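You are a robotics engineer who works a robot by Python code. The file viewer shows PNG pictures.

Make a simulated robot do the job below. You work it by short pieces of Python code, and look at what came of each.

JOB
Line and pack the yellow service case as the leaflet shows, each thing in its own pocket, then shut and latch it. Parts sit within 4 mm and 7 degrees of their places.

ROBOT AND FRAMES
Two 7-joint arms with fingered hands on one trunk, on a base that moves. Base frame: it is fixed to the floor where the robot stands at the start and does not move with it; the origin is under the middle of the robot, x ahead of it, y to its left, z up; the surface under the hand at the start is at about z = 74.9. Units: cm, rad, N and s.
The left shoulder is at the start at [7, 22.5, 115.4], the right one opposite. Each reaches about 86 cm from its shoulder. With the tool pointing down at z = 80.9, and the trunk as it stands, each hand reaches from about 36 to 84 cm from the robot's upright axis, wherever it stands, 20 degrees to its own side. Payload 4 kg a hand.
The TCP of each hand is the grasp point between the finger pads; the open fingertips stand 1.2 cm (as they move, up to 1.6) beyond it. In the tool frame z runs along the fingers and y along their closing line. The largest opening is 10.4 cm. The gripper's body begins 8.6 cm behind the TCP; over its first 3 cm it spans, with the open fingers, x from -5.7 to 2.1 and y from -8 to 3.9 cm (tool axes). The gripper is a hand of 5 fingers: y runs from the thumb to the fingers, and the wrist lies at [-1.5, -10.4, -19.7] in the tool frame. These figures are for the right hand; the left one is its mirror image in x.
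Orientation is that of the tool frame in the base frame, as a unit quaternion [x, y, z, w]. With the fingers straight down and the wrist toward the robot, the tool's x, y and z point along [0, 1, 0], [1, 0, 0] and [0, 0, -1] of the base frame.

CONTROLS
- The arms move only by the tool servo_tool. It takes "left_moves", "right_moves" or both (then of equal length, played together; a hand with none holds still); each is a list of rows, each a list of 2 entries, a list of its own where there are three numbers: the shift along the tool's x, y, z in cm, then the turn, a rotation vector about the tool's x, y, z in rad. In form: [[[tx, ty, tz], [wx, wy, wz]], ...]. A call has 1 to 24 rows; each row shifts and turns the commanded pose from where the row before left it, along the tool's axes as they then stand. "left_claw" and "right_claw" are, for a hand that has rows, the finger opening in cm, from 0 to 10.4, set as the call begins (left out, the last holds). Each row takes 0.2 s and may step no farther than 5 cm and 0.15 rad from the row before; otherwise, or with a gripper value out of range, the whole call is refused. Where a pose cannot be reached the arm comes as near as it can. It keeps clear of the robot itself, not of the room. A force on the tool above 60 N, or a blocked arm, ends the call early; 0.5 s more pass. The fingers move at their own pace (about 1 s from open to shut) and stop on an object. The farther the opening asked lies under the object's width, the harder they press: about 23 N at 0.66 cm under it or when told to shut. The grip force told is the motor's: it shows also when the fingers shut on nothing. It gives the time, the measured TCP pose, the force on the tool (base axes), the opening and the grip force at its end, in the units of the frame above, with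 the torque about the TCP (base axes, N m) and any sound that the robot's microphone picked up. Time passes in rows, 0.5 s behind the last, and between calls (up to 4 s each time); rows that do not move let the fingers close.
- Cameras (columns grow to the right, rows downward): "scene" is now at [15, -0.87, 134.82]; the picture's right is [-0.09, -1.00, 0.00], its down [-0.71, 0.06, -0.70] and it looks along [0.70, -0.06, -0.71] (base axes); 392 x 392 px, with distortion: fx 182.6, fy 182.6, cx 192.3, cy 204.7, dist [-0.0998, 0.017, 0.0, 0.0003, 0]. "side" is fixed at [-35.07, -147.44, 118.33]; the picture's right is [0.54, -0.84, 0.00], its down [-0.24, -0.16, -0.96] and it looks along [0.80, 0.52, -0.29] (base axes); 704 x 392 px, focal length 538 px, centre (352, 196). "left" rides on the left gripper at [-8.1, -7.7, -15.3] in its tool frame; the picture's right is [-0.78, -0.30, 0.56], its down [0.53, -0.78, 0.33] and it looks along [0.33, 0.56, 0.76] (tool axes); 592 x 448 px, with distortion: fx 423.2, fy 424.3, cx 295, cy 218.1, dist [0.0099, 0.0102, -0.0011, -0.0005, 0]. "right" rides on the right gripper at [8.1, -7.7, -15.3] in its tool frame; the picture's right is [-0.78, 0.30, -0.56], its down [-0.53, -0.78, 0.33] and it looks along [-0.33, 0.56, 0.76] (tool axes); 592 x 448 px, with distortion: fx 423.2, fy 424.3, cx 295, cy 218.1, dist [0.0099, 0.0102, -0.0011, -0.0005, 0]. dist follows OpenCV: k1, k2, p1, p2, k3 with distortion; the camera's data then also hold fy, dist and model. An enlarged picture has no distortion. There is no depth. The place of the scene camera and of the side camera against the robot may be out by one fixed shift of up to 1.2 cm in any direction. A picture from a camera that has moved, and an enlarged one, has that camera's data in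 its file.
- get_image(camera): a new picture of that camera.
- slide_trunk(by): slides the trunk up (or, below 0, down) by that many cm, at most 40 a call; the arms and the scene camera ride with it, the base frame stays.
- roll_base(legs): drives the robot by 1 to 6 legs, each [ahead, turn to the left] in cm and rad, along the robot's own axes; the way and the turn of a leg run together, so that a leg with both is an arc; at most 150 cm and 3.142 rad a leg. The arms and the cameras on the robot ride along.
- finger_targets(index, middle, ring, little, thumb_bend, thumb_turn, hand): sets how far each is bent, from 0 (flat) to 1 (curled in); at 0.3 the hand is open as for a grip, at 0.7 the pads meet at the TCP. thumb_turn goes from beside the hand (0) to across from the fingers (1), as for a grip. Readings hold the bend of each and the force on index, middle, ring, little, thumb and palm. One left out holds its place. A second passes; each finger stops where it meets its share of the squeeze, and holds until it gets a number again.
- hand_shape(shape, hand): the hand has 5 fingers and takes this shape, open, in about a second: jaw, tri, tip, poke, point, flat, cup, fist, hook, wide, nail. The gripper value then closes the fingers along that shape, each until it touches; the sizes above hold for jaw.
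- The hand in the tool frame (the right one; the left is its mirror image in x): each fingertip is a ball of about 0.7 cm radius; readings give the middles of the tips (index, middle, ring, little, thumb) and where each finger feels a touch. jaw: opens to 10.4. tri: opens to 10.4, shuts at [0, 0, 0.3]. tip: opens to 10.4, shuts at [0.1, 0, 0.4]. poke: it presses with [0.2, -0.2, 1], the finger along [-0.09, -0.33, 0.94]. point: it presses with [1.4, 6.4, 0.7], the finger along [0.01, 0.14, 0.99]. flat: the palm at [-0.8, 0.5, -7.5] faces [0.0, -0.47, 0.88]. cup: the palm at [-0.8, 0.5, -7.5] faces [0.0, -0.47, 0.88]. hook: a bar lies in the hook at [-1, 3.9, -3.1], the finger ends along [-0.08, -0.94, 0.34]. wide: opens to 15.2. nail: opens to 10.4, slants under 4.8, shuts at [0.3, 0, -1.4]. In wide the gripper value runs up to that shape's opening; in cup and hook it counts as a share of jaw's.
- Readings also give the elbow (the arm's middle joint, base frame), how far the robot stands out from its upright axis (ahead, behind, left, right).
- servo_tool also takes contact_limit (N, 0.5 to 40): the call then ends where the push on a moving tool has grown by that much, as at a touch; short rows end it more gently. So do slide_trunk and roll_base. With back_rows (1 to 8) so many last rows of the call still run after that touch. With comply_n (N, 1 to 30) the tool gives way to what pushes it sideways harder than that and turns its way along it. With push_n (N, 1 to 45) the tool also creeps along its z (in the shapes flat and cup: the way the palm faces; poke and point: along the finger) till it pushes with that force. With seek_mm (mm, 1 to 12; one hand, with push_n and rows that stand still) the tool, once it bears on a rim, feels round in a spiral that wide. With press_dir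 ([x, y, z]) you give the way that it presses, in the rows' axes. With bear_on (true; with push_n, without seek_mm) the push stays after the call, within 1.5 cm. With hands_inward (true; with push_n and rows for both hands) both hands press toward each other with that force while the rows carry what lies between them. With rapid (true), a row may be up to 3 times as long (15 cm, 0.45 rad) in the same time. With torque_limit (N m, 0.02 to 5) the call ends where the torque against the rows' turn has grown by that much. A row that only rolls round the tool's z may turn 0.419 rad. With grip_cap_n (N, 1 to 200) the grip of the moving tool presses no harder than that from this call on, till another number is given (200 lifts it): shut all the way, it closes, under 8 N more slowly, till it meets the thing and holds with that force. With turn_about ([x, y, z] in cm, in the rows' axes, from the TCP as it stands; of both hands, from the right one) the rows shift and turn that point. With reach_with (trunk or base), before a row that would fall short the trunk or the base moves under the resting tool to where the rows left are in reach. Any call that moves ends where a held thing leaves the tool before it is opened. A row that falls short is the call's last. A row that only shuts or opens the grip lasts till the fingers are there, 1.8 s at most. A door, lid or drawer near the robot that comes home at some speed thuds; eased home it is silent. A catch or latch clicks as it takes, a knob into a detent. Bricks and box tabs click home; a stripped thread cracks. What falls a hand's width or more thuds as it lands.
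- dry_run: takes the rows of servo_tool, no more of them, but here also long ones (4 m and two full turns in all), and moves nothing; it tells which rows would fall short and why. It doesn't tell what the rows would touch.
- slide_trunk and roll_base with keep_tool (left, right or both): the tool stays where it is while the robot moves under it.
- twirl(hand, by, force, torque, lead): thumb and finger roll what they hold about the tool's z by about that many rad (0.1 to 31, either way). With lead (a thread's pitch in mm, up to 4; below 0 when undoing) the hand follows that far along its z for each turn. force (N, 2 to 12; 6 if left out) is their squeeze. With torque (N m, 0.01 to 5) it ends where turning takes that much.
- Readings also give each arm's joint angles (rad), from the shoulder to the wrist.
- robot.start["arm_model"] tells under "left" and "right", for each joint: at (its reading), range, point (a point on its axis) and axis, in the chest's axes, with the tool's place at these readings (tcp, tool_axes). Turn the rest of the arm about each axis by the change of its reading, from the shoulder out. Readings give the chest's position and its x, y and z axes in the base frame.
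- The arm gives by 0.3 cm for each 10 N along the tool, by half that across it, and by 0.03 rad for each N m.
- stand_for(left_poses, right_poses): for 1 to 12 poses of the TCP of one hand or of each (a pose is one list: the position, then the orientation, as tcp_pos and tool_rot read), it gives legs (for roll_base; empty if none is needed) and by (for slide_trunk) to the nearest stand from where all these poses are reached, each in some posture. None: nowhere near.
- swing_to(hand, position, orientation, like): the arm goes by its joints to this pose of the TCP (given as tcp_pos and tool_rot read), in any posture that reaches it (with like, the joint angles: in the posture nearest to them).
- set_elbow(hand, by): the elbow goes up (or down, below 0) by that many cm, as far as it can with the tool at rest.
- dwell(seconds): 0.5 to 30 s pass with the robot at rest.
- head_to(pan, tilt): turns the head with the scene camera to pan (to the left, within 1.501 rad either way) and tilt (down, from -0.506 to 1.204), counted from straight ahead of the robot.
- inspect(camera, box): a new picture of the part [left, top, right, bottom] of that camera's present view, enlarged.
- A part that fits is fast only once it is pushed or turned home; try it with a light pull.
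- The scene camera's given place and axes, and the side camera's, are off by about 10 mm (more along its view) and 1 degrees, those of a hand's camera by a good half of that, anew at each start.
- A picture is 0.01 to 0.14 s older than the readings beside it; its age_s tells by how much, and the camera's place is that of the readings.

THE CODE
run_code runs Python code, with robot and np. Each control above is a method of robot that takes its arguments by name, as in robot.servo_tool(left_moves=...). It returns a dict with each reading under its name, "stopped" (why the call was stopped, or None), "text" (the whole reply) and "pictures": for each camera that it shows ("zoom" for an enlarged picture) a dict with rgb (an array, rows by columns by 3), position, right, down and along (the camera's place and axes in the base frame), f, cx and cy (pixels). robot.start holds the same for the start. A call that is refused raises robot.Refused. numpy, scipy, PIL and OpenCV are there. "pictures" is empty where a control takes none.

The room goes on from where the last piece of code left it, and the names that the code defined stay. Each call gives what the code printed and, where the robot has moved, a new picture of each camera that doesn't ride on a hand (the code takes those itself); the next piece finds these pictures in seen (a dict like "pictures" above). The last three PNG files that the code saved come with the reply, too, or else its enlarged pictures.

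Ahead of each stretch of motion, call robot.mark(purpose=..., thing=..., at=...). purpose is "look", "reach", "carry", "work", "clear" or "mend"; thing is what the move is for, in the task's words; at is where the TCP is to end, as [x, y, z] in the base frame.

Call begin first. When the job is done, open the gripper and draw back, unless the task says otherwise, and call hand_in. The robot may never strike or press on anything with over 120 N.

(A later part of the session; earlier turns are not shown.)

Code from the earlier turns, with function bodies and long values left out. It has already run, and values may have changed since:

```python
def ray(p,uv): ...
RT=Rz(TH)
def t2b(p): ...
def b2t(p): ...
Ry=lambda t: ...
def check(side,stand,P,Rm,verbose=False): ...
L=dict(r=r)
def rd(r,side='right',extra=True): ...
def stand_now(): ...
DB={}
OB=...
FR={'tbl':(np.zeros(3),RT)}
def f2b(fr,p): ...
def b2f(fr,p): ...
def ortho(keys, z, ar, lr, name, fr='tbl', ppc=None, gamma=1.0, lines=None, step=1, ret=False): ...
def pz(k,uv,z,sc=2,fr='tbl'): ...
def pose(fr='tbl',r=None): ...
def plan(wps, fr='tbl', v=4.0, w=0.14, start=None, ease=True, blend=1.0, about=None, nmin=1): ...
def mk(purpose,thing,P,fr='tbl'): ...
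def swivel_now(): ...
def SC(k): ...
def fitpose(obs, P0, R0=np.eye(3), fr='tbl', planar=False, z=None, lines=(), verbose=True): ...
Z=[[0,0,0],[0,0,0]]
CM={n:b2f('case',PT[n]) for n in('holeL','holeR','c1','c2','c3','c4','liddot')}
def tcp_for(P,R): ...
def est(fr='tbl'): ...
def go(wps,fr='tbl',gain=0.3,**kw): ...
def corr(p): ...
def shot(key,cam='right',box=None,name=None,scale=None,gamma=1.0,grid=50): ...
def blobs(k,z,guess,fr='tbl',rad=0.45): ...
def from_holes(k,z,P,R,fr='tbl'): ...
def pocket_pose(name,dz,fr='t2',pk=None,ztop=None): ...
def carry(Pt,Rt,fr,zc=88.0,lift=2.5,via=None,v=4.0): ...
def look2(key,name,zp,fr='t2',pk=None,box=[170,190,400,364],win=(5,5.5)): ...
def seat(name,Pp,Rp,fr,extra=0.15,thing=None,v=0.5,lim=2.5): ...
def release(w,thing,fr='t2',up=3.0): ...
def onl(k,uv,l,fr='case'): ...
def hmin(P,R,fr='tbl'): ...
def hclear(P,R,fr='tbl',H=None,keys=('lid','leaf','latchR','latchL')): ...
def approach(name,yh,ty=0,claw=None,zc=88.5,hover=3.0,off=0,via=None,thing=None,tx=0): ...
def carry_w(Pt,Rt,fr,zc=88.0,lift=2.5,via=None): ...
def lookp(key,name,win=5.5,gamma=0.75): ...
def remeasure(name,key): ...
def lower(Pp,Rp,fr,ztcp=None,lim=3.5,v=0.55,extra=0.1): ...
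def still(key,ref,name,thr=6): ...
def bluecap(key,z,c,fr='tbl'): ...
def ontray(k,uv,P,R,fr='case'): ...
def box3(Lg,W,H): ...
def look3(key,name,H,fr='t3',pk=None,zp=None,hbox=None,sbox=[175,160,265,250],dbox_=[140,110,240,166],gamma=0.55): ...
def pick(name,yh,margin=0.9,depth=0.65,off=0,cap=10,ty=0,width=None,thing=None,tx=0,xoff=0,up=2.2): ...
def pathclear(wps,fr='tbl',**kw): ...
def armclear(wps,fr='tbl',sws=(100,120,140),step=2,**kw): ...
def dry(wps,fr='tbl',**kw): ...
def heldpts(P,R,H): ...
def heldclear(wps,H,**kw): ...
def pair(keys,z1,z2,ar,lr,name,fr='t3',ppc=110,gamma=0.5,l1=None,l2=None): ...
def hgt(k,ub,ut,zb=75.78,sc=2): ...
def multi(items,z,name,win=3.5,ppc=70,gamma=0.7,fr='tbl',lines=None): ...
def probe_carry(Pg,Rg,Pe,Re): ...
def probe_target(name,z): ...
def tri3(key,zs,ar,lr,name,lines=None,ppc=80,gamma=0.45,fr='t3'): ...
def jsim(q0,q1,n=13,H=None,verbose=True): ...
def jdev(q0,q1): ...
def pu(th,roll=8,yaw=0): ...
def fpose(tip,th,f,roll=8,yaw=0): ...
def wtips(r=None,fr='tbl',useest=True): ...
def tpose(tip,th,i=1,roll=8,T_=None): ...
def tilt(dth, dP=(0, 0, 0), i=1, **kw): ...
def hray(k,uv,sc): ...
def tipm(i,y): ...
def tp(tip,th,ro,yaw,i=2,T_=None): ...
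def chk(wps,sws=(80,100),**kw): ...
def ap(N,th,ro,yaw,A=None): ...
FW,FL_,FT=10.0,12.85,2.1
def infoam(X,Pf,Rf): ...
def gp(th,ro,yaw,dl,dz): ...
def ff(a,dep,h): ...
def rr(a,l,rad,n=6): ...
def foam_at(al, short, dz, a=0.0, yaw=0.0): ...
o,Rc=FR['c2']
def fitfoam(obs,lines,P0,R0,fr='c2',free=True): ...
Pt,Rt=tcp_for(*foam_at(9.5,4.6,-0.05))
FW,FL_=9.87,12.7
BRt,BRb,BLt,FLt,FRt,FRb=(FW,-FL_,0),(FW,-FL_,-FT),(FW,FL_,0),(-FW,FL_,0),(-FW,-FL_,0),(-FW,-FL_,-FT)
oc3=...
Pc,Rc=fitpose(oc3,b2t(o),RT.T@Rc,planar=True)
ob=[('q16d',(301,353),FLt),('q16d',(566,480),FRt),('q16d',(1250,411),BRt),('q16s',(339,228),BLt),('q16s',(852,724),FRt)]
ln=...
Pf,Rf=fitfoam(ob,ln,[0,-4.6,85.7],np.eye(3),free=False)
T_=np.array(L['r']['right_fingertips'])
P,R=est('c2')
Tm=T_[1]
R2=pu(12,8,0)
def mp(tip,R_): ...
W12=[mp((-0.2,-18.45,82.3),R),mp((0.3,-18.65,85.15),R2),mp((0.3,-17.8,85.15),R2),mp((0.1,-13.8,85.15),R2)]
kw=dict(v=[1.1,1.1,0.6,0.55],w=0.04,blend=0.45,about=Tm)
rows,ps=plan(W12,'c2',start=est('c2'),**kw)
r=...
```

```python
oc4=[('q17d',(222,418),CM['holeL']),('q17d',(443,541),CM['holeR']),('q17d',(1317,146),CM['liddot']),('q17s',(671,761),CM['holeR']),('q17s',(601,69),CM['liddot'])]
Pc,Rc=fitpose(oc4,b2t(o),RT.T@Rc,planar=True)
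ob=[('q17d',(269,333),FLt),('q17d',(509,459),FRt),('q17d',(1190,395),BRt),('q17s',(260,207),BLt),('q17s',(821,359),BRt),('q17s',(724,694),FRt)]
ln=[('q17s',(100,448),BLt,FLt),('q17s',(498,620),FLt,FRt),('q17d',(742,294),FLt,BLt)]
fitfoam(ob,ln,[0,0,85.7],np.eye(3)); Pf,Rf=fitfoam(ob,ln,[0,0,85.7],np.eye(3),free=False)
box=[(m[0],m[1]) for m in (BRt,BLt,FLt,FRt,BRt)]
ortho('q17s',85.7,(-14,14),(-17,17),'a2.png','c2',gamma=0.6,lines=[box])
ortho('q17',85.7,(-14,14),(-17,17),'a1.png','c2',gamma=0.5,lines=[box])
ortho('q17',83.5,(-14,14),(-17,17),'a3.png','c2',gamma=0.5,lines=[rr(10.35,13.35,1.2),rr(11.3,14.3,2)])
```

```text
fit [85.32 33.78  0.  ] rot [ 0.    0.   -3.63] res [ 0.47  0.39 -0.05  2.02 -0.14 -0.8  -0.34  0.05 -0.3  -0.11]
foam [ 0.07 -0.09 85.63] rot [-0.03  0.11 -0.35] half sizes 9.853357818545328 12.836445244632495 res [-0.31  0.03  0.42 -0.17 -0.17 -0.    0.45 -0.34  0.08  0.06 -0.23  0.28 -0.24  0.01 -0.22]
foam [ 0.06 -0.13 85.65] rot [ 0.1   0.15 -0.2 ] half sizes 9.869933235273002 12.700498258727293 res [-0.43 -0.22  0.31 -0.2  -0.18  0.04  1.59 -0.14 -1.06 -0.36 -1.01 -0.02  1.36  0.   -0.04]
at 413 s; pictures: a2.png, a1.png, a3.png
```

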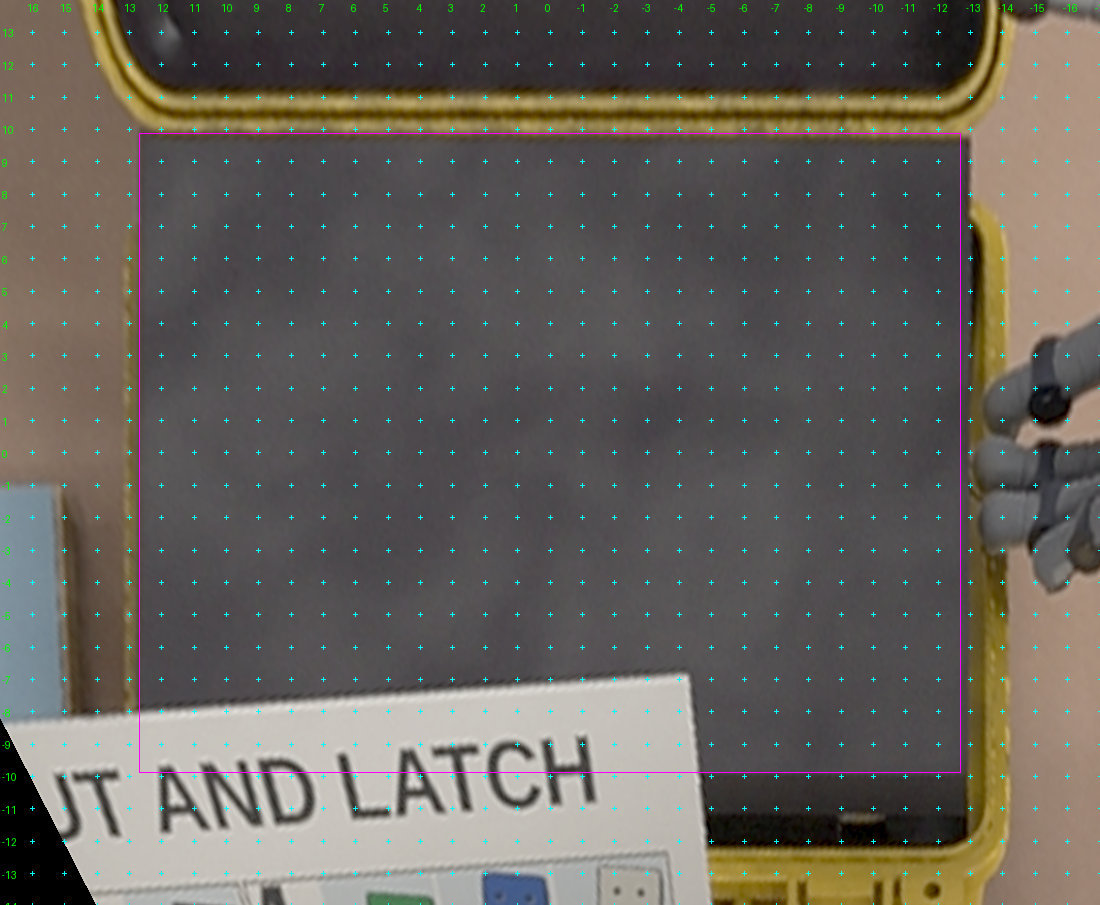

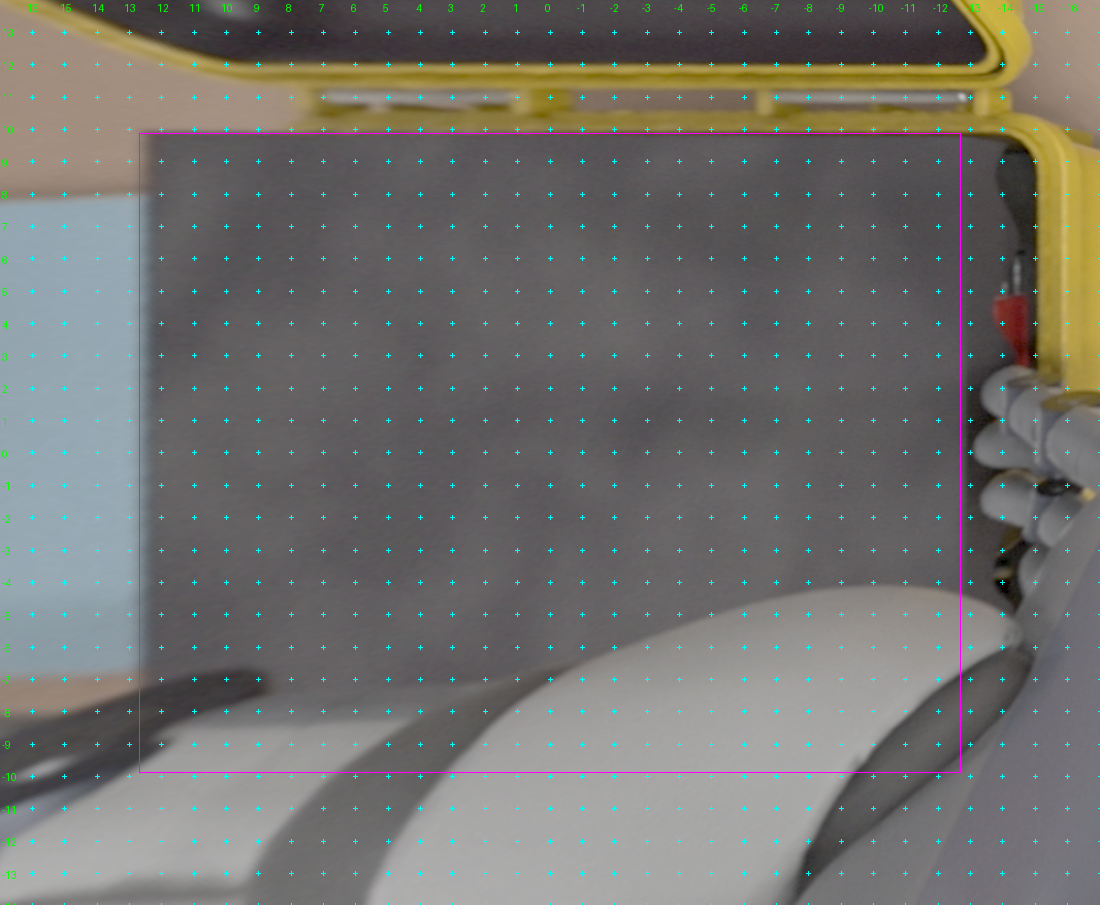

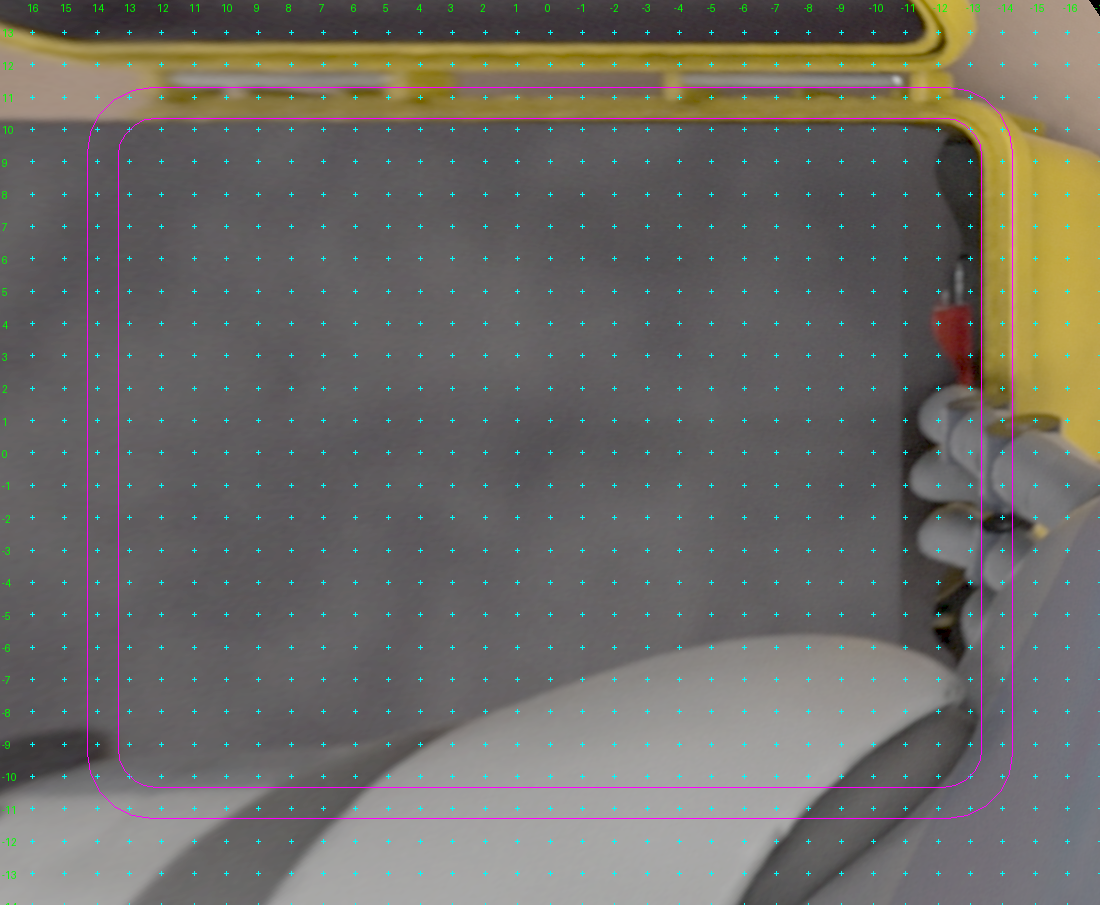

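```python
shot('lt4','scene',[215,118,285,158],'a2.png',gamma=0.7); shot('lt5','side',[225,62,295,101],'a1.png',gamma=0.7); shot('lt6','side',[148,130,198,158],'a3.png',gamma=0.7)
print(SC('lt5'),SC('lt4'))
```

```text
2 2.5
at 413 s; pictures: a2.png, a1.png, a3.png
```

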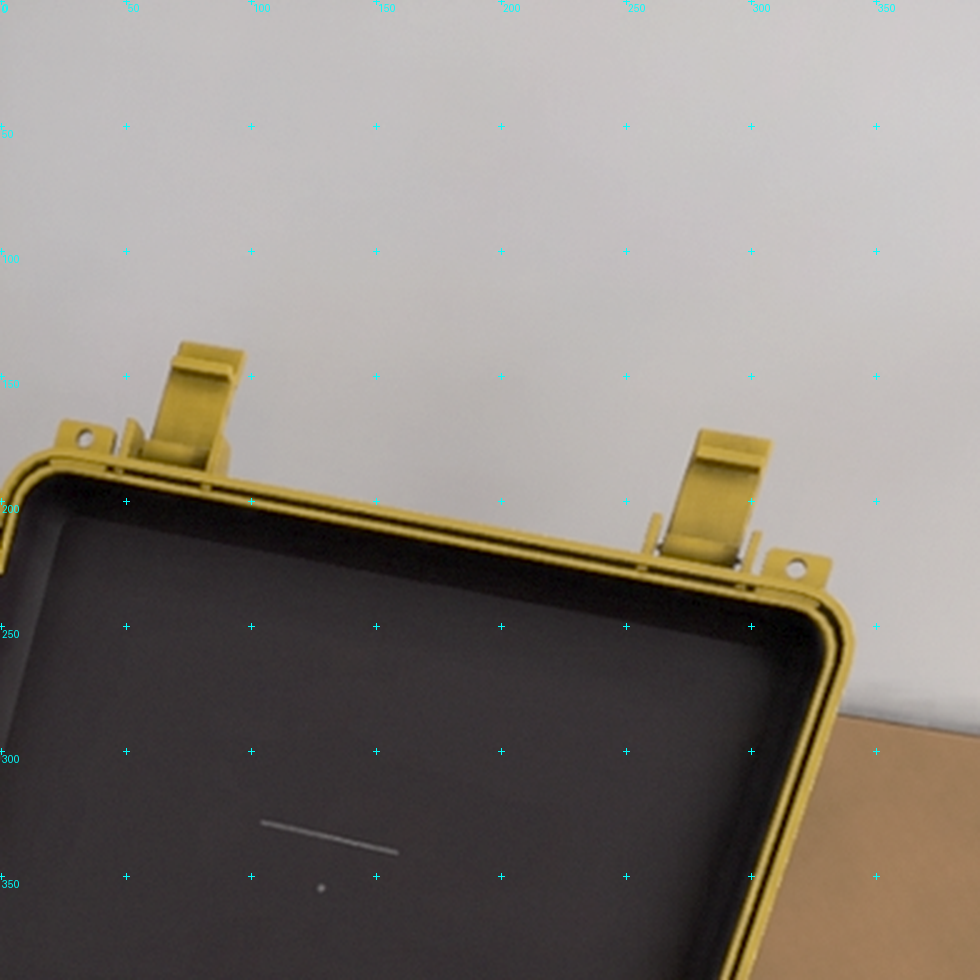

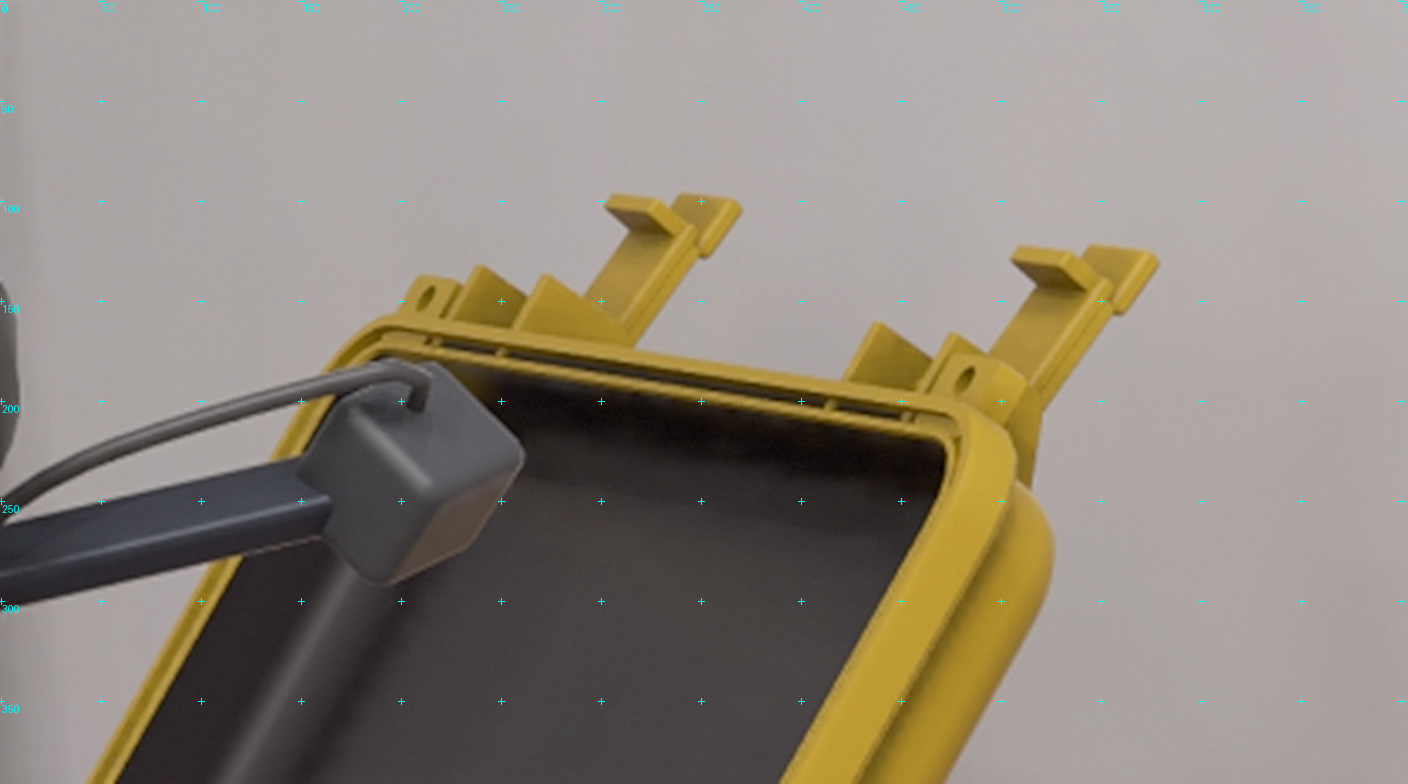

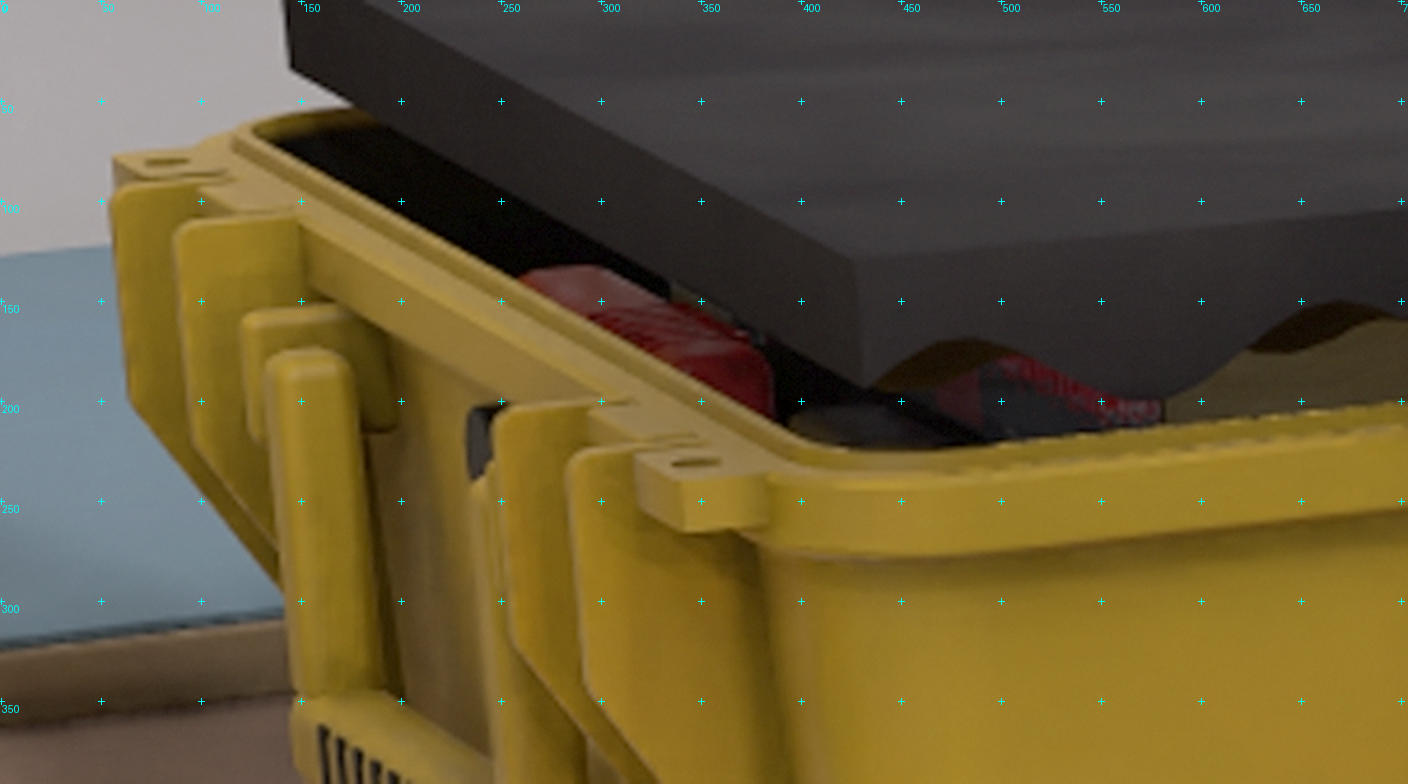

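```python
def tri2(a,b,fr='c2'):
    A=np.zeros((3,3));B=np.zeros(3);rs=[]
    for k,uv in (a,b):
        o_,v=ray(corr(DB[k]),np.array(uv)/SC(k)-.5); v=v/np.linalg.norm(v); M=np.eye(3)-np.outer(v,v); A+=M;B+=M@o_; rs.append((M,o_))
    X=np.linalg.solve(A,B); return b2f(fr,X),float(np.linalg.norm(rs[0][0]@(X-rs[0][1])))
HG=np.array([11.7,0,83.45])
def lidax(ph): p=np.radians(ph); return np.array([-np.cos(p),0,np.sin(p)]),np.array([np.sin(p),0,np.cos(p)])
def tolid(X,ph=124.4): u,n=lidax(ph); d=np.array(X)-HG; return np.array([d@u,d[1],d@n])
def fromlid(x,ph): u,n=lidax(ph); return HG+x[0]*u+[0,x[1],0]+x[2]*n
for nm,a,b in [('tabR',(1152,252),(771,440)),('hookR',(1065,256),(762,461)),('holeR',(965,377),(797,568)),('ribR',(955,334),(758,532)),('ribR2',(878,323),(656,513)),('holeL',(427,297),(85,437)),('tabL',(735,200),(244,351)),('hookL',(653,204),(231,371)),('ribL',(545,276),(221,432))]:
    X,e=tri2(('lt5',a),('lt4',b)); print(nm,np.round(X,2),'lid',np.round(tolid(X),2),round(e,2))
print('latch side profile at l=-9.85')
for nm,uv in [('hook tip out',(1070,251)),('hook tip in',(1061,264)),('hook root in',(1086,290)),('plate end in',(1104,277)),('plate end out',(1114,285)),('tab tip out',(1160,263)),('tab tip in',(1150,251)),('tab base out',(1121,314)),('plate out low',(1043,408)),('plate in low',(1032,392))]:
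    print('  ',nm,np.round(tolid(onl('lt5',uv,-9.85,'c2')),2))
print('lid side',[np.round(tolid(onl('lt5',uv,l,'c2')),2).tolist() for uv,l in [((1054,550),-12.8),((1020,640),-13.2),((945,780),-13.2),((855,780),-14.25),((800,780),-14.25)]])
print('base rib',[np.round(onl('lt6',uv,-10.35,'c2'),2).tolist() for uv in [(568,465),(586,690),(660,780)]])
```

```text
tabR [ 29.42  -9.95 104.58] lid [27.45 -9.95  2.68] 0.01
hookR [ 27.75  -9.89 104.56] lid [26.49 -9.89  1.32] 0.01
holeR [ 24.77 -11.9  102.69] lid [ 23.26 -11.9   -0.09] 0.01
ribR [ 25.32 -10.44 103.34] lid [ 24.1  -10.44  -0.  ] 0.01
ribR2 [ 25.34  -7.27 103.35] lid [24.12 -7.27  0.01] 0.02
holeL [ 24.8   11.69 102.72] lid [23.3  11.69 -0.08] 0.0
tabL [ 29.43   7.65 104.6 ] lid [27.47  7.65  2.68] 0.01
hookL [ 27.73   7.63 104.57] lid [26.48  7.63  1.3 ] 0.01
ribL [ 25.3    7.14 103.41] lid [24.16  7.14 -0.05] 0.07
latch side profile at l=-9.85
   hook tip out [26.61 -9.85  1.37]
   hook tip in [26.33 -9.85  1.35]
   hook root in [26.21 -9.85  1.99]
   plate end in [26.59 -9.85  2.17]
   plate end out [26.58 -9.85  2.41]
   tab tip out [27.38 -9.85  2.97]
   tab tip in [27.45 -9.85  2.69]
   tab base out [26.22 -9.85  2.79]
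   plate out low [24.04 -9.85  2.37]
   plate in low [24.16 -9.85  2.04]
lid side [[21.49, -12.8, 2.52], [19.77, -13.2, 2.6], [16.99, -13.2, 2.65], [15.94, -14.25, 0.72], [15.41, -14.25, -0.16]]
base rib [[-12.64, -10.35, 83.1], [-12.68, -10.35, 80.45], [-11.94, -10.35, 79.29]]
at 413 s; pictures: none, as the robot has not moved
```

```python
LH=np.array([0,1.,0])
def Rq(ph,de,be,ga=0):
    u,n=lidax(ph); d,b=np.radians(de),np.radians(be)
    x=np.cos(d)*u+np.sin(d)*n; y0=-np.sin(d)*u+np.cos(d)*n
    return np.c_[x,np.cos(b)*y0+np.sin(b)*LH,np.cos(b)*LH-np.sin(b)*y0]@Ry(np.radians(ga))
def jaw(w):
    f=w/2+0.75; return np.array([[0.61,f,0.37],[-1.1,f+0.03,0.4],[-2.7,f+0.08,0],[-4.27,np.interp(f,[1,3.35,5.9],[1.1,3.55,5.73]),np.interp(f,[1,3.4,5.9],[-1.2,-1.22,-1.9])],[-0.03,-f,0.3]])
TL=(25.6,-8.3,1.1); WC=5.2
def cage(ph,tl=TL,w=WC):
    de=np.interp(ph,[0,60,120],[33,28,20]); be=np.interp(ph,[0,60,120],[20,10,0]); R_=Rq(ph,de,be)
    return fromlid(tl,ph)-R_@jaw(w)[4],R_
def iks(P_,R_,fr='c2',sws=(60,80,100,120)):
    d,res=check('right',stand_now(),b2t(f2b(fr,P_)),RT.T@FR[fr][1]@R_); return round(d,1),{s:(c,np.round(q,2).tolist()) for s,c,q,mg in res if s in sws and q[5]>0}
print(np.linalg.det(Rq(100,20,10)), L['r']['right_joint angles'],swivel_now())
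for ph in (120,105,90,75,60,45,30,15,0,-2):
    P_,R_=cage(ph); X=P_+jaw(WC)@R_.T; W_=P_+R_@[-1.5,-10.4,-19.7]
    print(ph,'tcp',np.round(P_,1),'wrist',np.round(b2t(f2b('c2',W_)),0),'ring,little',np.round([tolid(x,ph) for x in X[2:4]],1).tolist())
    print('     ',iks(P_,R_,sws=(60,100)))
```

```text
1.0 [1.518, 2.267, -2.018, 1.848, -0.962, 0.585, -1.134] (110.07204311849432, 41.789810362774915)
120 tcp [ 27.6  -8.6 102.5] wrist [103.   4. 110.] ring,little [[20.8, -8.6, 6.6], [19.3, -9.8, 6.1]]
      (62.3, {60: (12.9, [-0.12, 1.27, 0.58, 0.6, -1.1, 1.05, -2.09]), 100: (12.9, [-0.51, 1.45, 0.3, 0.6, -0.33, 0.91, -2.27])})
105 tcp [ 22.1  -8.5 105.9] wrist [ 97.   4. 110.] ring,little [[20.6, -8.3, 6.4], [19.1, -9.5, 6.0]]
      (56.1, {60: (16.2, [2.53, 2.08, -2.1, 1.13, -1.15, 0.85, -2.05]), 100: (16.2, [1.73, 1.91, -1.96, 1.13, -0.22, 0.6, -2.5])})
90 tcp [ 15.9  -8.3 107.7] wrist [ 91.   5. 110.] ring,little [[20.4, -8.0, 6.2], [18.9, -9.2, 5.8]]
      (50.2, {60: (19.9, [2.4, 2.26, -1.99, 1.47, -1.14, 0.7, -2.17]), 100: (19.9, [1.65, 2.08, -1.9, 1.47, 0.04, 0.43, -2.94])})
75 tcp [  9.4  -8.2 107.9] wrist [ 85.   5. 108.] ring,little [[20.2, -7.7, 6.0], [18.7, -8.9, 5.6]]
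      (45.2, {60: (22.2, [2.35, 2.43, -1.99, 1.7, -1.06, 0.58, -2.43]), 100: (22.9, [1.67, 2.22, -1.96, 1.7, 0.43, 0.39, 2.71])})
60 tcp [  3.2  -8.  106.3] wrist [ 80.   5. 105.] ring,little [[20.1, -7.4, 5.8], [18.5, -8.6, 5.3]]
      (41.5, {60: (19.9, [-0.8, 0.55, 1.11, 1.86, -0.89, 0.53, -2.85]), 100: (22.6, [1.72, 2.33, -2.08, 1.86, 0.67, 0.46, 2.17])})
45 tcp [ -2.4  -7.9 103.3] wrist [ 76.   5. 100.] ring,little [[20.0, -7.1, 5.6], [18.4, -8.3, 5.2]]
      (39.8, {60: (18.0, [-0.79, 0.41, 1.03, 1.93, -0.66, 0.58, 2.91]), 100: (19.3, [1.81, 2.41, -2.25, 1.93, 0.67, 0.58, 1.8])})
30 tcp [-7.1 -7.7 98.9] wrist [73.  5. 95.] ring,little [[19.9, -6.8, 5.5], [18.4, -8.0, 5.0]]
      (40.3, {60: (15.9, [-0.77, 0.29, 0.94, 1.91, -0.53, 0.72, 2.44]), 100: (15.9, [1.92, 2.47, -2.42, 1.91, 0.55, 0.73, 1.54])})
15 tcp [-10.4  -7.6  93.4] wrist [71.  5. 90.] ring,little [[19.9, -6.5, 5.3], [18.3, -7.7, 4.9]]
      (42.8, {60: (11.2, [-0.73, 0.23, 0.86, 1.81, -0.49, 0.9, 2.05]), 100: (11.2, [-1.1, 0.63, 0.55, 1.81, 0.4, 0.87, 1.32])})
0 tcp [-12.2  -7.4  87.3] wrist [71.  5. 84.] ring,little [[19.8, -6.3, 5.1], [18.2, -7.4, 4.7]]
      (46.8, {60: (5.5, [-0.66, 0.22, 0.79, 1.63, -0.51, 1.09, 1.71]), 100: (5.5, [-0.96, 0.62, 0.41, 1.63, 0.27, 1.02, 1.11])})
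-2 tcp [-12.3  -7.4  86.5] wrist [71.  5. 83.] ring,little [[19.8, -6.3, 5.1], [18.2, -7.4, 4.7]]
      (47.4, {60: (4.7, [-0.65, 0.22, 0.78, 1.6, -0.51, 1.11, 1.65]), 100: (4.7, [-0.94, 0.62, 0.39, 1.6, 0.25, 1.05, 1.08])})
at 413 s; pictures: none, as the robot has not moved
```

```python
def iks(P_,R_,fr='c2',sws=(60,80,100,120),pos=True):
    d,res=check('right',stand_now(),b2t(f2b(fr,P_)),RT.T@FR[fr][1]@R_); print('   d %.1f'%d)
    for s,c,q,mg in res:
        if s in sws and (q[5]>0)==pos: print('      ',s,c,np.round(q,2).tolist())
for ph in (120,90,60,30,0):
    P_,R_=cage(ph); print(ph); iks(P_,R_,sws=(40,60,120,140,160),pos=False)
```

```text
120
   d 62.3
       40 12.9 [0.07, 1.19, 0.75, 0.6, 1.69, -1.15, 1.09]
       60 12.9 [-0.12, 1.27, 0.58, 0.6, 2.04, -1.05, 1.06]
       140 12.9 [-0.6, 1.64, -0.28, 0.6, -2.64, -0.93, 0.61]
       160 12.9 [-0.86, 1.74, -0.36, 0.6, -2.25, -1.0, 0.51]
90
   d 50.2
       40 19.3 [-0.43, 0.79, 1.18, 1.47, 1.68, -0.93, 1.06]
       40 19.3 [2.71, 2.35, -1.96, 1.47, 1.68, -0.93, 1.06]
       60 19.9 [-0.74, 0.88, 1.15, 1.47, 2.0, -0.7, 0.97]
       60 19.9 [2.4, 2.26, -1.99, 1.47, 2.0, -0.7, 0.97]
       120 19.9 [1.18, 2.02, -1.74, 1.47, -2.41, -0.52, -0.29]
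       140 19.9 [0.65, 2.01, -1.53, 1.47, -1.96, -0.72, -0.53]
       160 19.9 [0.13, 2.04, -1.33, 1.47, -1.66, -0.95, -0.6]
60
   d 41.5
       40 13.9 [-0.52, 0.44, 1.2, 1.86, 1.88, -0.79, 0.52]
       60 19.9 [-0.8, 0.55, 1.11, 1.86, 2.26, -0.53, 0.29]
       120 22.6 [1.35, 2.2, -2.01, 1.86, -2.0, -0.68, -1.3]
       140 22.6 [0.88, 2.11, -1.84, 1.86, -1.72, -0.96, -1.41]
       160 22.6 [0.33, 2.07, -1.58, 1.86, -1.52, -1.25, -1.43]
30
   d 40.3
       40 11.3 [-0.53, 0.15, 1.1, 1.91, 2.21, -0.92, -0.4]
       60 15.9 [-0.77, 0.29, 0.94, 1.91, 2.61, -0.72, -0.7]
       120 15.9 [1.67, 2.26, -2.46, 1.91, -2.2, -0.93, -1.89]
       140 15.9 [1.34, 2.05, -2.4, 1.91, -1.93, -1.19, -2.05]
       160 15.9 [0.76, 1.87, -2.07, 1.91, -1.72, -1.47, -2.12]
0
   d 46.8
       40 5.5 [-0.47, 0.06, 1.01, 1.63, 2.31, -1.25, -1.21]
       60 5.5 [-0.66, 0.22, 0.79, 1.63, 2.63, -1.09, -1.44]
       120 5.5 [-1.07, 0.86, 0.23, 1.63, -2.52, -1.13, -2.3]
       160 5.5 [-1.02, 1.35, -0.31, 1.63, -1.97, -1.54, -2.63]
at 413 s; pictures: none, as the robot has not moved
```

```python
TL=(25.6,-8.9,1.05)
def cage(ph,tl=TL,w=WC):
    de=np.interp(ph,[0,60,120],[28,27,20]); be=np.interp(ph,[0,60,120],[36,15,0]); R_=Rq(ph,de,be)
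    return fromlid(tl,ph)-R_@jaw(w)[4],R_
for ph in (120,105,90,60,30,15,0,-3):
    P_,R_=cage(ph); X=P_+jaw(WC)@R_.T; print(ph,np.round(P_,1),np.round([tolid(x,ph) for x in X[2:4]],1).tolist()); iks(P_,R_,sws=(110,130,150),pos=False)
print('latch poses')
for l_ in (-8.85,8.75):
    R_=pu(50,5,-90); P_=np.array([-13.4,l_,82.2])-R_@jaw(5.5)[1]; print(P_); iks(P_,R_,sws=(80,100,120,140))
```

```text
120 [ 27.6  -9.2 102.5] [[20.8, -9.2, 6.5], [19.3, -10.4, 6.1]]
   d 62.4
       150 13.4 [-0.7, 1.68, -0.35, 0.6, -2.45, -0.97, 0.55]
105 [ 22.1  -9.  105.9] [[20.6, -8.8, 6.4], [19.1, -10.0, 6.0]]
   d 56.6
       130 16.5 [0.86, 1.85, -1.58, 1.11, -2.54, -0.7, 0.16]
       150 16.5 [0.24, 1.87, -1.28, 1.11, -2.11, -0.84, -0.02]
90 [ 15.8  -8.8 107.7] [[20.5, -8.3, 6.2], [18.9, -9.5, 5.8]]
   d 51.2
       110 19.7 [1.45, 2.04, -1.86, 1.42, -2.75, -0.54, -0.06]
       130 19.7 [0.94, 1.99, -1.67, 1.42, -2.22, -0.68, -0.39]
       150 19.7 [0.4, 2.0, -1.45, 1.42, -1.86, -0.89, -0.53]
60 [  3.1  -8.3 106.3] [[20.2, -7.4, 5.7], [18.6, -8.6, 5.4]]
   d 43.3
       110 23.0 [1.55, 2.24, -2.05, 1.78, -2.39, -0.64, -1.0]
       130 23.0 [1.13, 2.13, -1.94, 1.78, -2.0, -0.86, -1.24]
       150 23.0 [0.62, 2.06, -1.72, 1.78, -1.74, -1.13, -1.33]
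30 [-7.3 -7.7 98.9] [[20.3, -6.3, 5.4], [18.7, -7.3, 5.2]]
   d 41.9
       110 17.6 [1.75, 2.32, -2.35, 1.84, -2.61, -0.83, -1.55]
       130 17.6 [1.43, 2.13, -2.32, 1.84, -2.25, -1.02, -1.82]
       150 17.6 [0.95, 1.96, -2.11, 1.84, -1.98, -1.27, -1.98]
15 [-10.7  -7.4  93.3] [[20.5, -5.7, 5.1], [18.7, -6.7, 5.0]]
   d 42.9
       110 14.7 [1.86, 2.33, -2.51, 1.8, -2.77, -0.88, -1.79]
       130 14.7 [1.61, 2.11, -2.53, 1.8, -2.39, -1.03, -2.08]
       150 14.7 [1.22, 1.9, -2.4, 1.8, -2.1, -1.25, -2.28]
0 [-12.6  -7.2  87.1] [[20.6, -5.2, 4.8], [18.8, -6.1, 4.8]]
   d 44.7
-3 [-12.7  -7.2  85.8] [[20.6, -5.2, 4.8], [18.8, -6.1, 4.8]]
   d 45.3
latch poses
[-11.01  -9.91  84.85]
   d 32.1
       80 3.9 [-0.67, 1.12, 0.42, 2.22, -2.07, 1.63, 1.69]
       100 3.9 [1.93, 1.76, -2.38, 2.22, -1.95, 1.34, 1.82]
       120 3.9 [0.12, 1.77, -0.76, 2.22, -1.85, 1.03, 1.93]
       140 3.9 [-0.41, 2.03, -0.42, 2.22, -1.78, 0.72, 2.03]
[-11.01   7.69  84.85]
   d 42.9
       80 4.7 [0.74, 1.11, -0.94, 1.8, -1.96, 1.6, 1.86]
       100 4.7 [1.37, 1.18, -1.74, 1.8, -1.76, 1.33, 1.94]
       120 4.7 [1.89, 1.04, -2.44, 1.8, -1.56, 1.05, 1.97]
       140 4.7 [-1.03, 2.34, 0.31, 1.8, -1.33, 0.77, 1.93]
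at 413 s; pictures: none, as the robot has not moved
```

```python
def iks(P_,R_,fr='c2',sws=(60,80,100,120),pos=True,dz=0):
    st=list(stand_now()); st[3]+=dz
    d,res=check('right',tuple(st),b2t(f2b(fr,P_)),RT.T@FR[fr][1]@R_); print('   d %.1f'%d)
    for s,c,q,mg in res:
        if s in sws and (q[5]>0)==pos: print('      ',s,c,np.round(q,2).tolist())
for dz in (-6,-11):
  print('=== dz',dz)
  for ph in (120,90,45,0,-3):
    P_,R_=cage(ph); print(ph,end=''); iks(P_,R_,sws=(110,130,150),pos=False,dz=dz)
  for l_ in (-8.85,8.75):
    R_=pu(50,5,-90); P_=np.array([-13.4,l_,82.2])-R_@jaw(5.5)[1]; print('latch',l_,end=''); iks(P_,R_,sws=(100,120,140),dz=dz)
print(b2t(L['r']['left_tcp_pos']),b2t(L['r']['left_elbow']))
```

```text
=== dz -6
120   d 61.7
       150 13.4 [2.92, 1.35, 2.34, 0.68, -2.48, -0.97, 0.62]
       150 13.4 [-0.22, 1.79, -0.8, 0.68, -2.48, -0.97, 0.62]
90   d 50.3
       110 19.7 [1.25, 2.09, -1.61, 1.46, -2.82, -0.52, 0.1]
       130 19.7 [0.79, 2.09, -1.48, 1.46, -2.26, -0.66, -0.25]
       150 19.7 [0.35, 2.12, -1.37, 1.46, -1.89, -0.87, -0.42]
45   d 39.6
       110 20.3 [1.48, 2.33, -1.97, 1.94, -2.42, -0.7, -1.22]
       130 20.3 [1.07, 2.23, -1.88, 1.94, -2.06, -0.94, -1.47]
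       150 20.3 [0.61, 2.17, -1.71, 1.94, -1.82, -1.21, -1.59]
0   d 40.9
       130 10.7 [1.51, 2.13, -2.44, 1.89, -2.46, -0.96, -2.31]
       150 10.7 [1.07, 1.94, -2.26, 1.89, -2.16, -1.17, -2.53]
-3   d 41.4
       130 9.6 [1.57, 2.13, -2.5, 1.87, -2.47, -0.96, -2.37]
       150 9.6 [1.15, 1.92, -2.34, 1.87, -2.17, -1.17, -2.59]
latch -8.85   d 30.2
       100 3.9 [1.4, 1.78, -1.7, 2.29, -1.78, 1.4, 1.81]
       120 3.9 [0.26, 1.9, -0.75, 2.29, -1.67, 1.08, 1.86]
       140 3.9 [-0.16, 2.16, -0.54, 2.29, -1.56, 0.76, 1.88]
latch 8.75   d 41.4
       100 4.7 [1.64, 1.21, -1.88, 1.86, -1.65, 1.41, 1.94]
       120 4.7 [-1.0, 2.1, 0.59, 1.86, -1.45, 1.12, 1.93]
       140 4.7 [-0.83, 2.35, 0.23, 1.86, -1.2, 0.84, 1.85]
=== dz -11
120   d 61.5
       150 13.4 [-0.14, 1.88, -0.88, 0.7, -2.51, -1.0, 0.7]
90   d 50.2
       130 18.2 [0.7, 2.17, -1.36, 1.47, -2.32, -0.66, -0.12]
       150 18.2 [0.32, 2.22, -1.31, 1.47, -1.93, -0.86, -0.3]
45   d 38.3
       110 18.2 [1.35, 2.37, -1.79, 1.99, -2.39, -0.67, -1.13]
       130 18.2 [0.95, 2.32, -1.71, 1.99, -2.03, -0.92, -1.39]
       150 18.2 [0.53, 2.3, -1.6, 1.99, -1.8, -1.2, -1.5]
0   d 38.1
       110 10.7 [1.65, 2.36, -2.26, 2.0, -2.83, -0.79, -1.92]
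       130 10.7 [1.31, 2.19, -2.2, 2.0, -2.42, -0.94, -2.26]
       150 10.7 [0.82, 2.04, -1.99, 2.0, -2.13, -1.17, -2.48]
-3   d 38.4
       130 9.6 [1.35, 2.18, -2.25, 1.98, -2.43, -0.94, -2.33]
       150 9.6 [0.88, 2.02, -2.04, 1.98, -2.14, -1.17, -2.56]
latch -8.85   d 29.4
       100 3.9 [1.09, 1.83, -1.25, 2.32, -1.62, 1.46, 1.79]
       120 3.9 [0.33, 2.02, -0.69, 2.32, -1.5, 1.13, 1.79]
       140 3.9 [-0.01, 2.27, -0.57, 2.32, -1.35, 0.81, 1.73]
latch 8.75   d 40.8
       100 4.7 [1.86, 1.21, -2.0, 1.89, -1.55, 1.48, 1.93]
       120 4.7 [-0.82, 2.12, 0.51, 1.89, -1.34, 1.19, 1.89]
       140 4.7 [-0.67, 2.38, 0.18, 1.89, -1.09, 0.92, 1.78]
[-1.49 21.2  48.9 ] [-9.64 16.2  94.02]
at 413 s; pictures: none, as the robot has not moved
```

```python
print('cardboard',pz('s_e',(562,297),74.9,2),tri2(('s_e',(577,217)),('s_e',(562,297)),'tbl') if False else '')
def ona(k,uv,a,sc):
    q=corr(DB[k]); O=b2t(q['position']); A=pz(k,uv,80,sc); t=(a-O[0])/(A[0]-O[0]); return O+t*(A-O)
print(ona('s_e',(577,217),122,2),ona('s_d',(843,420),122,2.5),ona('s_d',(695,388),122,2.5),pz('s_d',(818,487),74.9,2.5))
def cage(ph,tl=TL,w=WC):
    de=np.interp(ph,[0,60,120],[28,27,18]); be=np.interp(ph,[0,60,120],[36,14,-8]); R_=Rq(ph,de,be)
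    return fromlid(tl,ph)-R_@jaw(w)[4],R_
for ph in (122,110,100,90,80,70,60,45,30,15,0):
    P_,R_=cage(ph); X=P_+jaw(WC)@R_.T; print(ph,np.round(P_,1),np.round([tolid(x,ph) for x in X[2:4]],1).tolist())
P1,R1=cage(122); R0_=Rq(122,24,-18); P0_=P1+[-1.0,-8.5,0.5]
print(np.round([tolid(x) for x in P0_+jaw(9)@R0_.T],1), np.round([b2t(f2b('c2',x)) for x in P0_+np.array([[0.6,6.5,-1],[-4.3,6.5,-3],[-4.3,4,-8.6],[0,4,-9]])@R0_.T],1))
iks(P0_,R0_,sws=(130,140,150,160),pos=False,dz=-7); iks(P1,R1,sws=(130,140,150,160),pos=False,dz=-7)
Pb,Rb=est('c2'); Pb=Pb+[2,-6,3]; print(Pb); iks(Pb,Rb,sws=(100,110,120,130),dz=-7)
```

```text
cardboard [120.74  36.97  74.9 ] 
[122.    32.27  91.15] [122.   -13.43  91.29] [122.    15.69  91.41] [121.44 -16.24  74.9 ]
122 [ 28.3  -9.7 102.1] [[21.0, -10.1, 6.6], [19.5, -11.4, 6.0]]
110 [ 24.   -9.5 105.1] [[20.8, -9.7, 6.5], [19.3, -10.9, 6.0]]
100 [ 20.1  -9.2 106.8] [[20.7, -9.3, 6.4], [19.2, -10.5, 6.0]]
90 [ 15.9  -9.  107.8] [[20.5, -8.8, 6.3], [19.0, -10.1, 5.9]]
80 [ 11.6  -8.8 108.1] [[20.4, -8.4, 6.1], [18.9, -9.6, 5.7]]
70 [  7.3  -8.6 107.6] [[20.3, -8.0, 6.0], [18.7, -9.2, 5.6]]
60 [  3.1  -8.4 106.3] [[20.2, -7.6, 5.8], [18.6, -8.7, 5.4]]
45 [ -2.6  -8.1 103.3] [[20.3, -6.9, 5.6], [18.6, -8.0, 5.3]]
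30 [-7.3 -7.8 98.9] [[20.3, -6.3, 5.4], [18.7, -7.4, 5.2]]
15 [-10.7  -7.5  93.3] [[20.4, -5.7, 5.1], [18.7, -6.7, 5.0]]
0 [-12.6  -7.2  87.1] [[20.6, -5.2, 4.8], [18.8, -6.1, 4.8]]
[[ 23.3 -19.4   7. ]
 [ 21.7 -19.4   6.4]
 [ 20.2 -19.8   5.8]
 [ 19.  -21.4   4.5]
 [ 26.4 -16.3  -2.5]] [[115.1  10.9  98.1]
 [110.6   9.2  95.9]
 [108.    4.8  99.3]
 [111.5   4.2 101.8]]
   d 59.8
       160 18.9 [0.05, 2.0, -1.24, 0.87, -2.62, -0.87, 0.82]
   d 60.4
       140 13.5 [0.08, 1.84, -0.93, 0.81, -2.8, -0.78, 0.79]
       150 13.5 [-0.1, 1.88, -0.91, 0.81, -2.57, -0.81, 0.7]
       160 13.5 [2.88, 1.22, 2.22, 0.81, -2.36, -0.85, 0.62]
       160 13.5 [-0.26, 1.92, -0.92, 0.81, -2.36, -0.85, 0.62]
[  3.13 -19.08  94.13]
   d 43.1
       100 19.9 [1.49, 2.43, -1.71, 1.79, -0.91, 0.94, -1.14]
       110 19.9 [1.31, 2.41, -1.7, 1.79, -0.73, 0.84, -1.26]
       120 19.9 [1.13, 2.39, -1.7, 1.79, -0.51, 0.76, -1.42]
       130 19.9 [0.95, 2.37, -1.69, 1.79, -0.26, 0.7, -1.62]
at 413 s; pictures: none, as the robot has not moved
```

```python
Pa,Ra=est('c2'); Wb=[(Pa+[0.3,-2.5,0.3],Ra),(Pa+[3,-7,3.5],Ra)]
mk('clear','lid foam',Wb[-1][0],'c2')
r=go(Wb,'c2',v=[1.5,2.5],claw=9)
mk('reach','case lid',P0_,'c2')
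r=rd(robot.slide_trunk(by=-7,keep_tool='right')); P,R=pose(); L['est']=(t2b(P),RT@R); print(swivel_now(),stand_now())
FR['case']=FR['c2']; Pc,Rc=b2t(FR['c2'][0]),RT.T@FR['c2'][1]; OB['lid']=(Pc+Rc@[19.5,0,92.3],Rc@Ry(np.radians(35)),np.array([1.6,14.3,11.5]))
OB.pop('stack',None); OB['case']=(Pc+[0,0,80.3],Rc,np.array([12,14.3,5.5]))
d,res=check('right',stand_now(),b2t(f2b('c2',P0_)),RT.T@FR['c2'][1]@R0_)
cands=[(s,q) for s,c,q,mg in res if q[5]<0 and q[4]<0 and q[1]>1.57]
for s,q in cands: print(s,np.round(q,2),jdev(r['right_joint angles'],q))
```

```text
t 415.2 stop None | tcp [ 87.77 -16.39  94.68] tbl [88.23 13.69 94.68] F [0.3, 0.3, -0.2] T [0.0, -0.02, 0.0] w 9.06 gf 0.1
   q [1.539, 2.368, -1.906, 1.696, -0.864, 0.841, -1.297] elb [ 56.24 -14.65 119.4 ] chest [24.47, 10.73, 119.77] ff [0.1, 0.0, 0.1, 0.1, 0.0, 0.1] clear {'case': (30.6, 9.6)}
   rows 6 c2 [  4.1  -19.93  94.68] err [-0.04  0.15  0.05] rot err [-0.02 -0.01  0.06]
t 416.8 stop None | tcp [ 87.76 -16.38  94.66] tbl [88.22 13.7  94.66] F [-1.1, 0.2, 0.9] T [0.01, 0.01, -0.03] w 9.07 gf 0.1
   q [1.429, 2.414, -1.684, 1.747, -0.84, 0.949, -1.192] elb [ 55.2  -15.02 115.61] chest [24.5, 10.68, 112.63] ff [0.0, 0.0, 0.0, 0.0, 0.1, 0.0] clear {'case': (30.7, 9.7)}
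(102.5002024260784, 44.18877337116689) (19.561474231198275, 18.211565718031107, 66.40983793723925, 112.63)
-180 [-0.26  2.05 -1.28  0.87 -2.21 -0.97  0.68] (16.2, 94.4, 115.7, 2.8, 57)
-170 [-0.41  2.07 -1.31  0.87 -2.03 -1.03  0.64] (17.0, 94.3, 115.8, 2.8, 59)
-160 [-0.55  2.09 -1.34  0.87 -1.86 -1.1   0.61] (18.0, 94.2, 115.9, 2.8, 60)
-150 [-0.69  2.1  -1.38  0.87 -1.7  -1.18  0.59] (19.1, 94.1, 116.0, 2.8, 62)
-140 [-0.83  2.11 -1.42  0.87 -1.54 -1.25  0.59] (20.2, 94.0, 116.2, 2.8, 64)
-130 [-0.96  2.12 -1.47  0.87 -1.38 -1.33  0.59] (21.4, 93.8, 116.3, 2.8, 67)
-120 [-1.1   2.13 -1.51  0.87 -1.23 -1.4   0.61] (22.7, 93.7, 116.4, 2.8, 70)
160 [ 0.05  2.   -1.24  0.87 -2.62 -0.87  0.83] (14.7, 94.5, 115.5, 2.8, 56)
170 [-0.11  2.03 -1.25  0.87 -2.41 -0.91  0.75] (15.4, 94.5, 115.6, 2.8, 57)
at 417 s; pictures: scene, side
```

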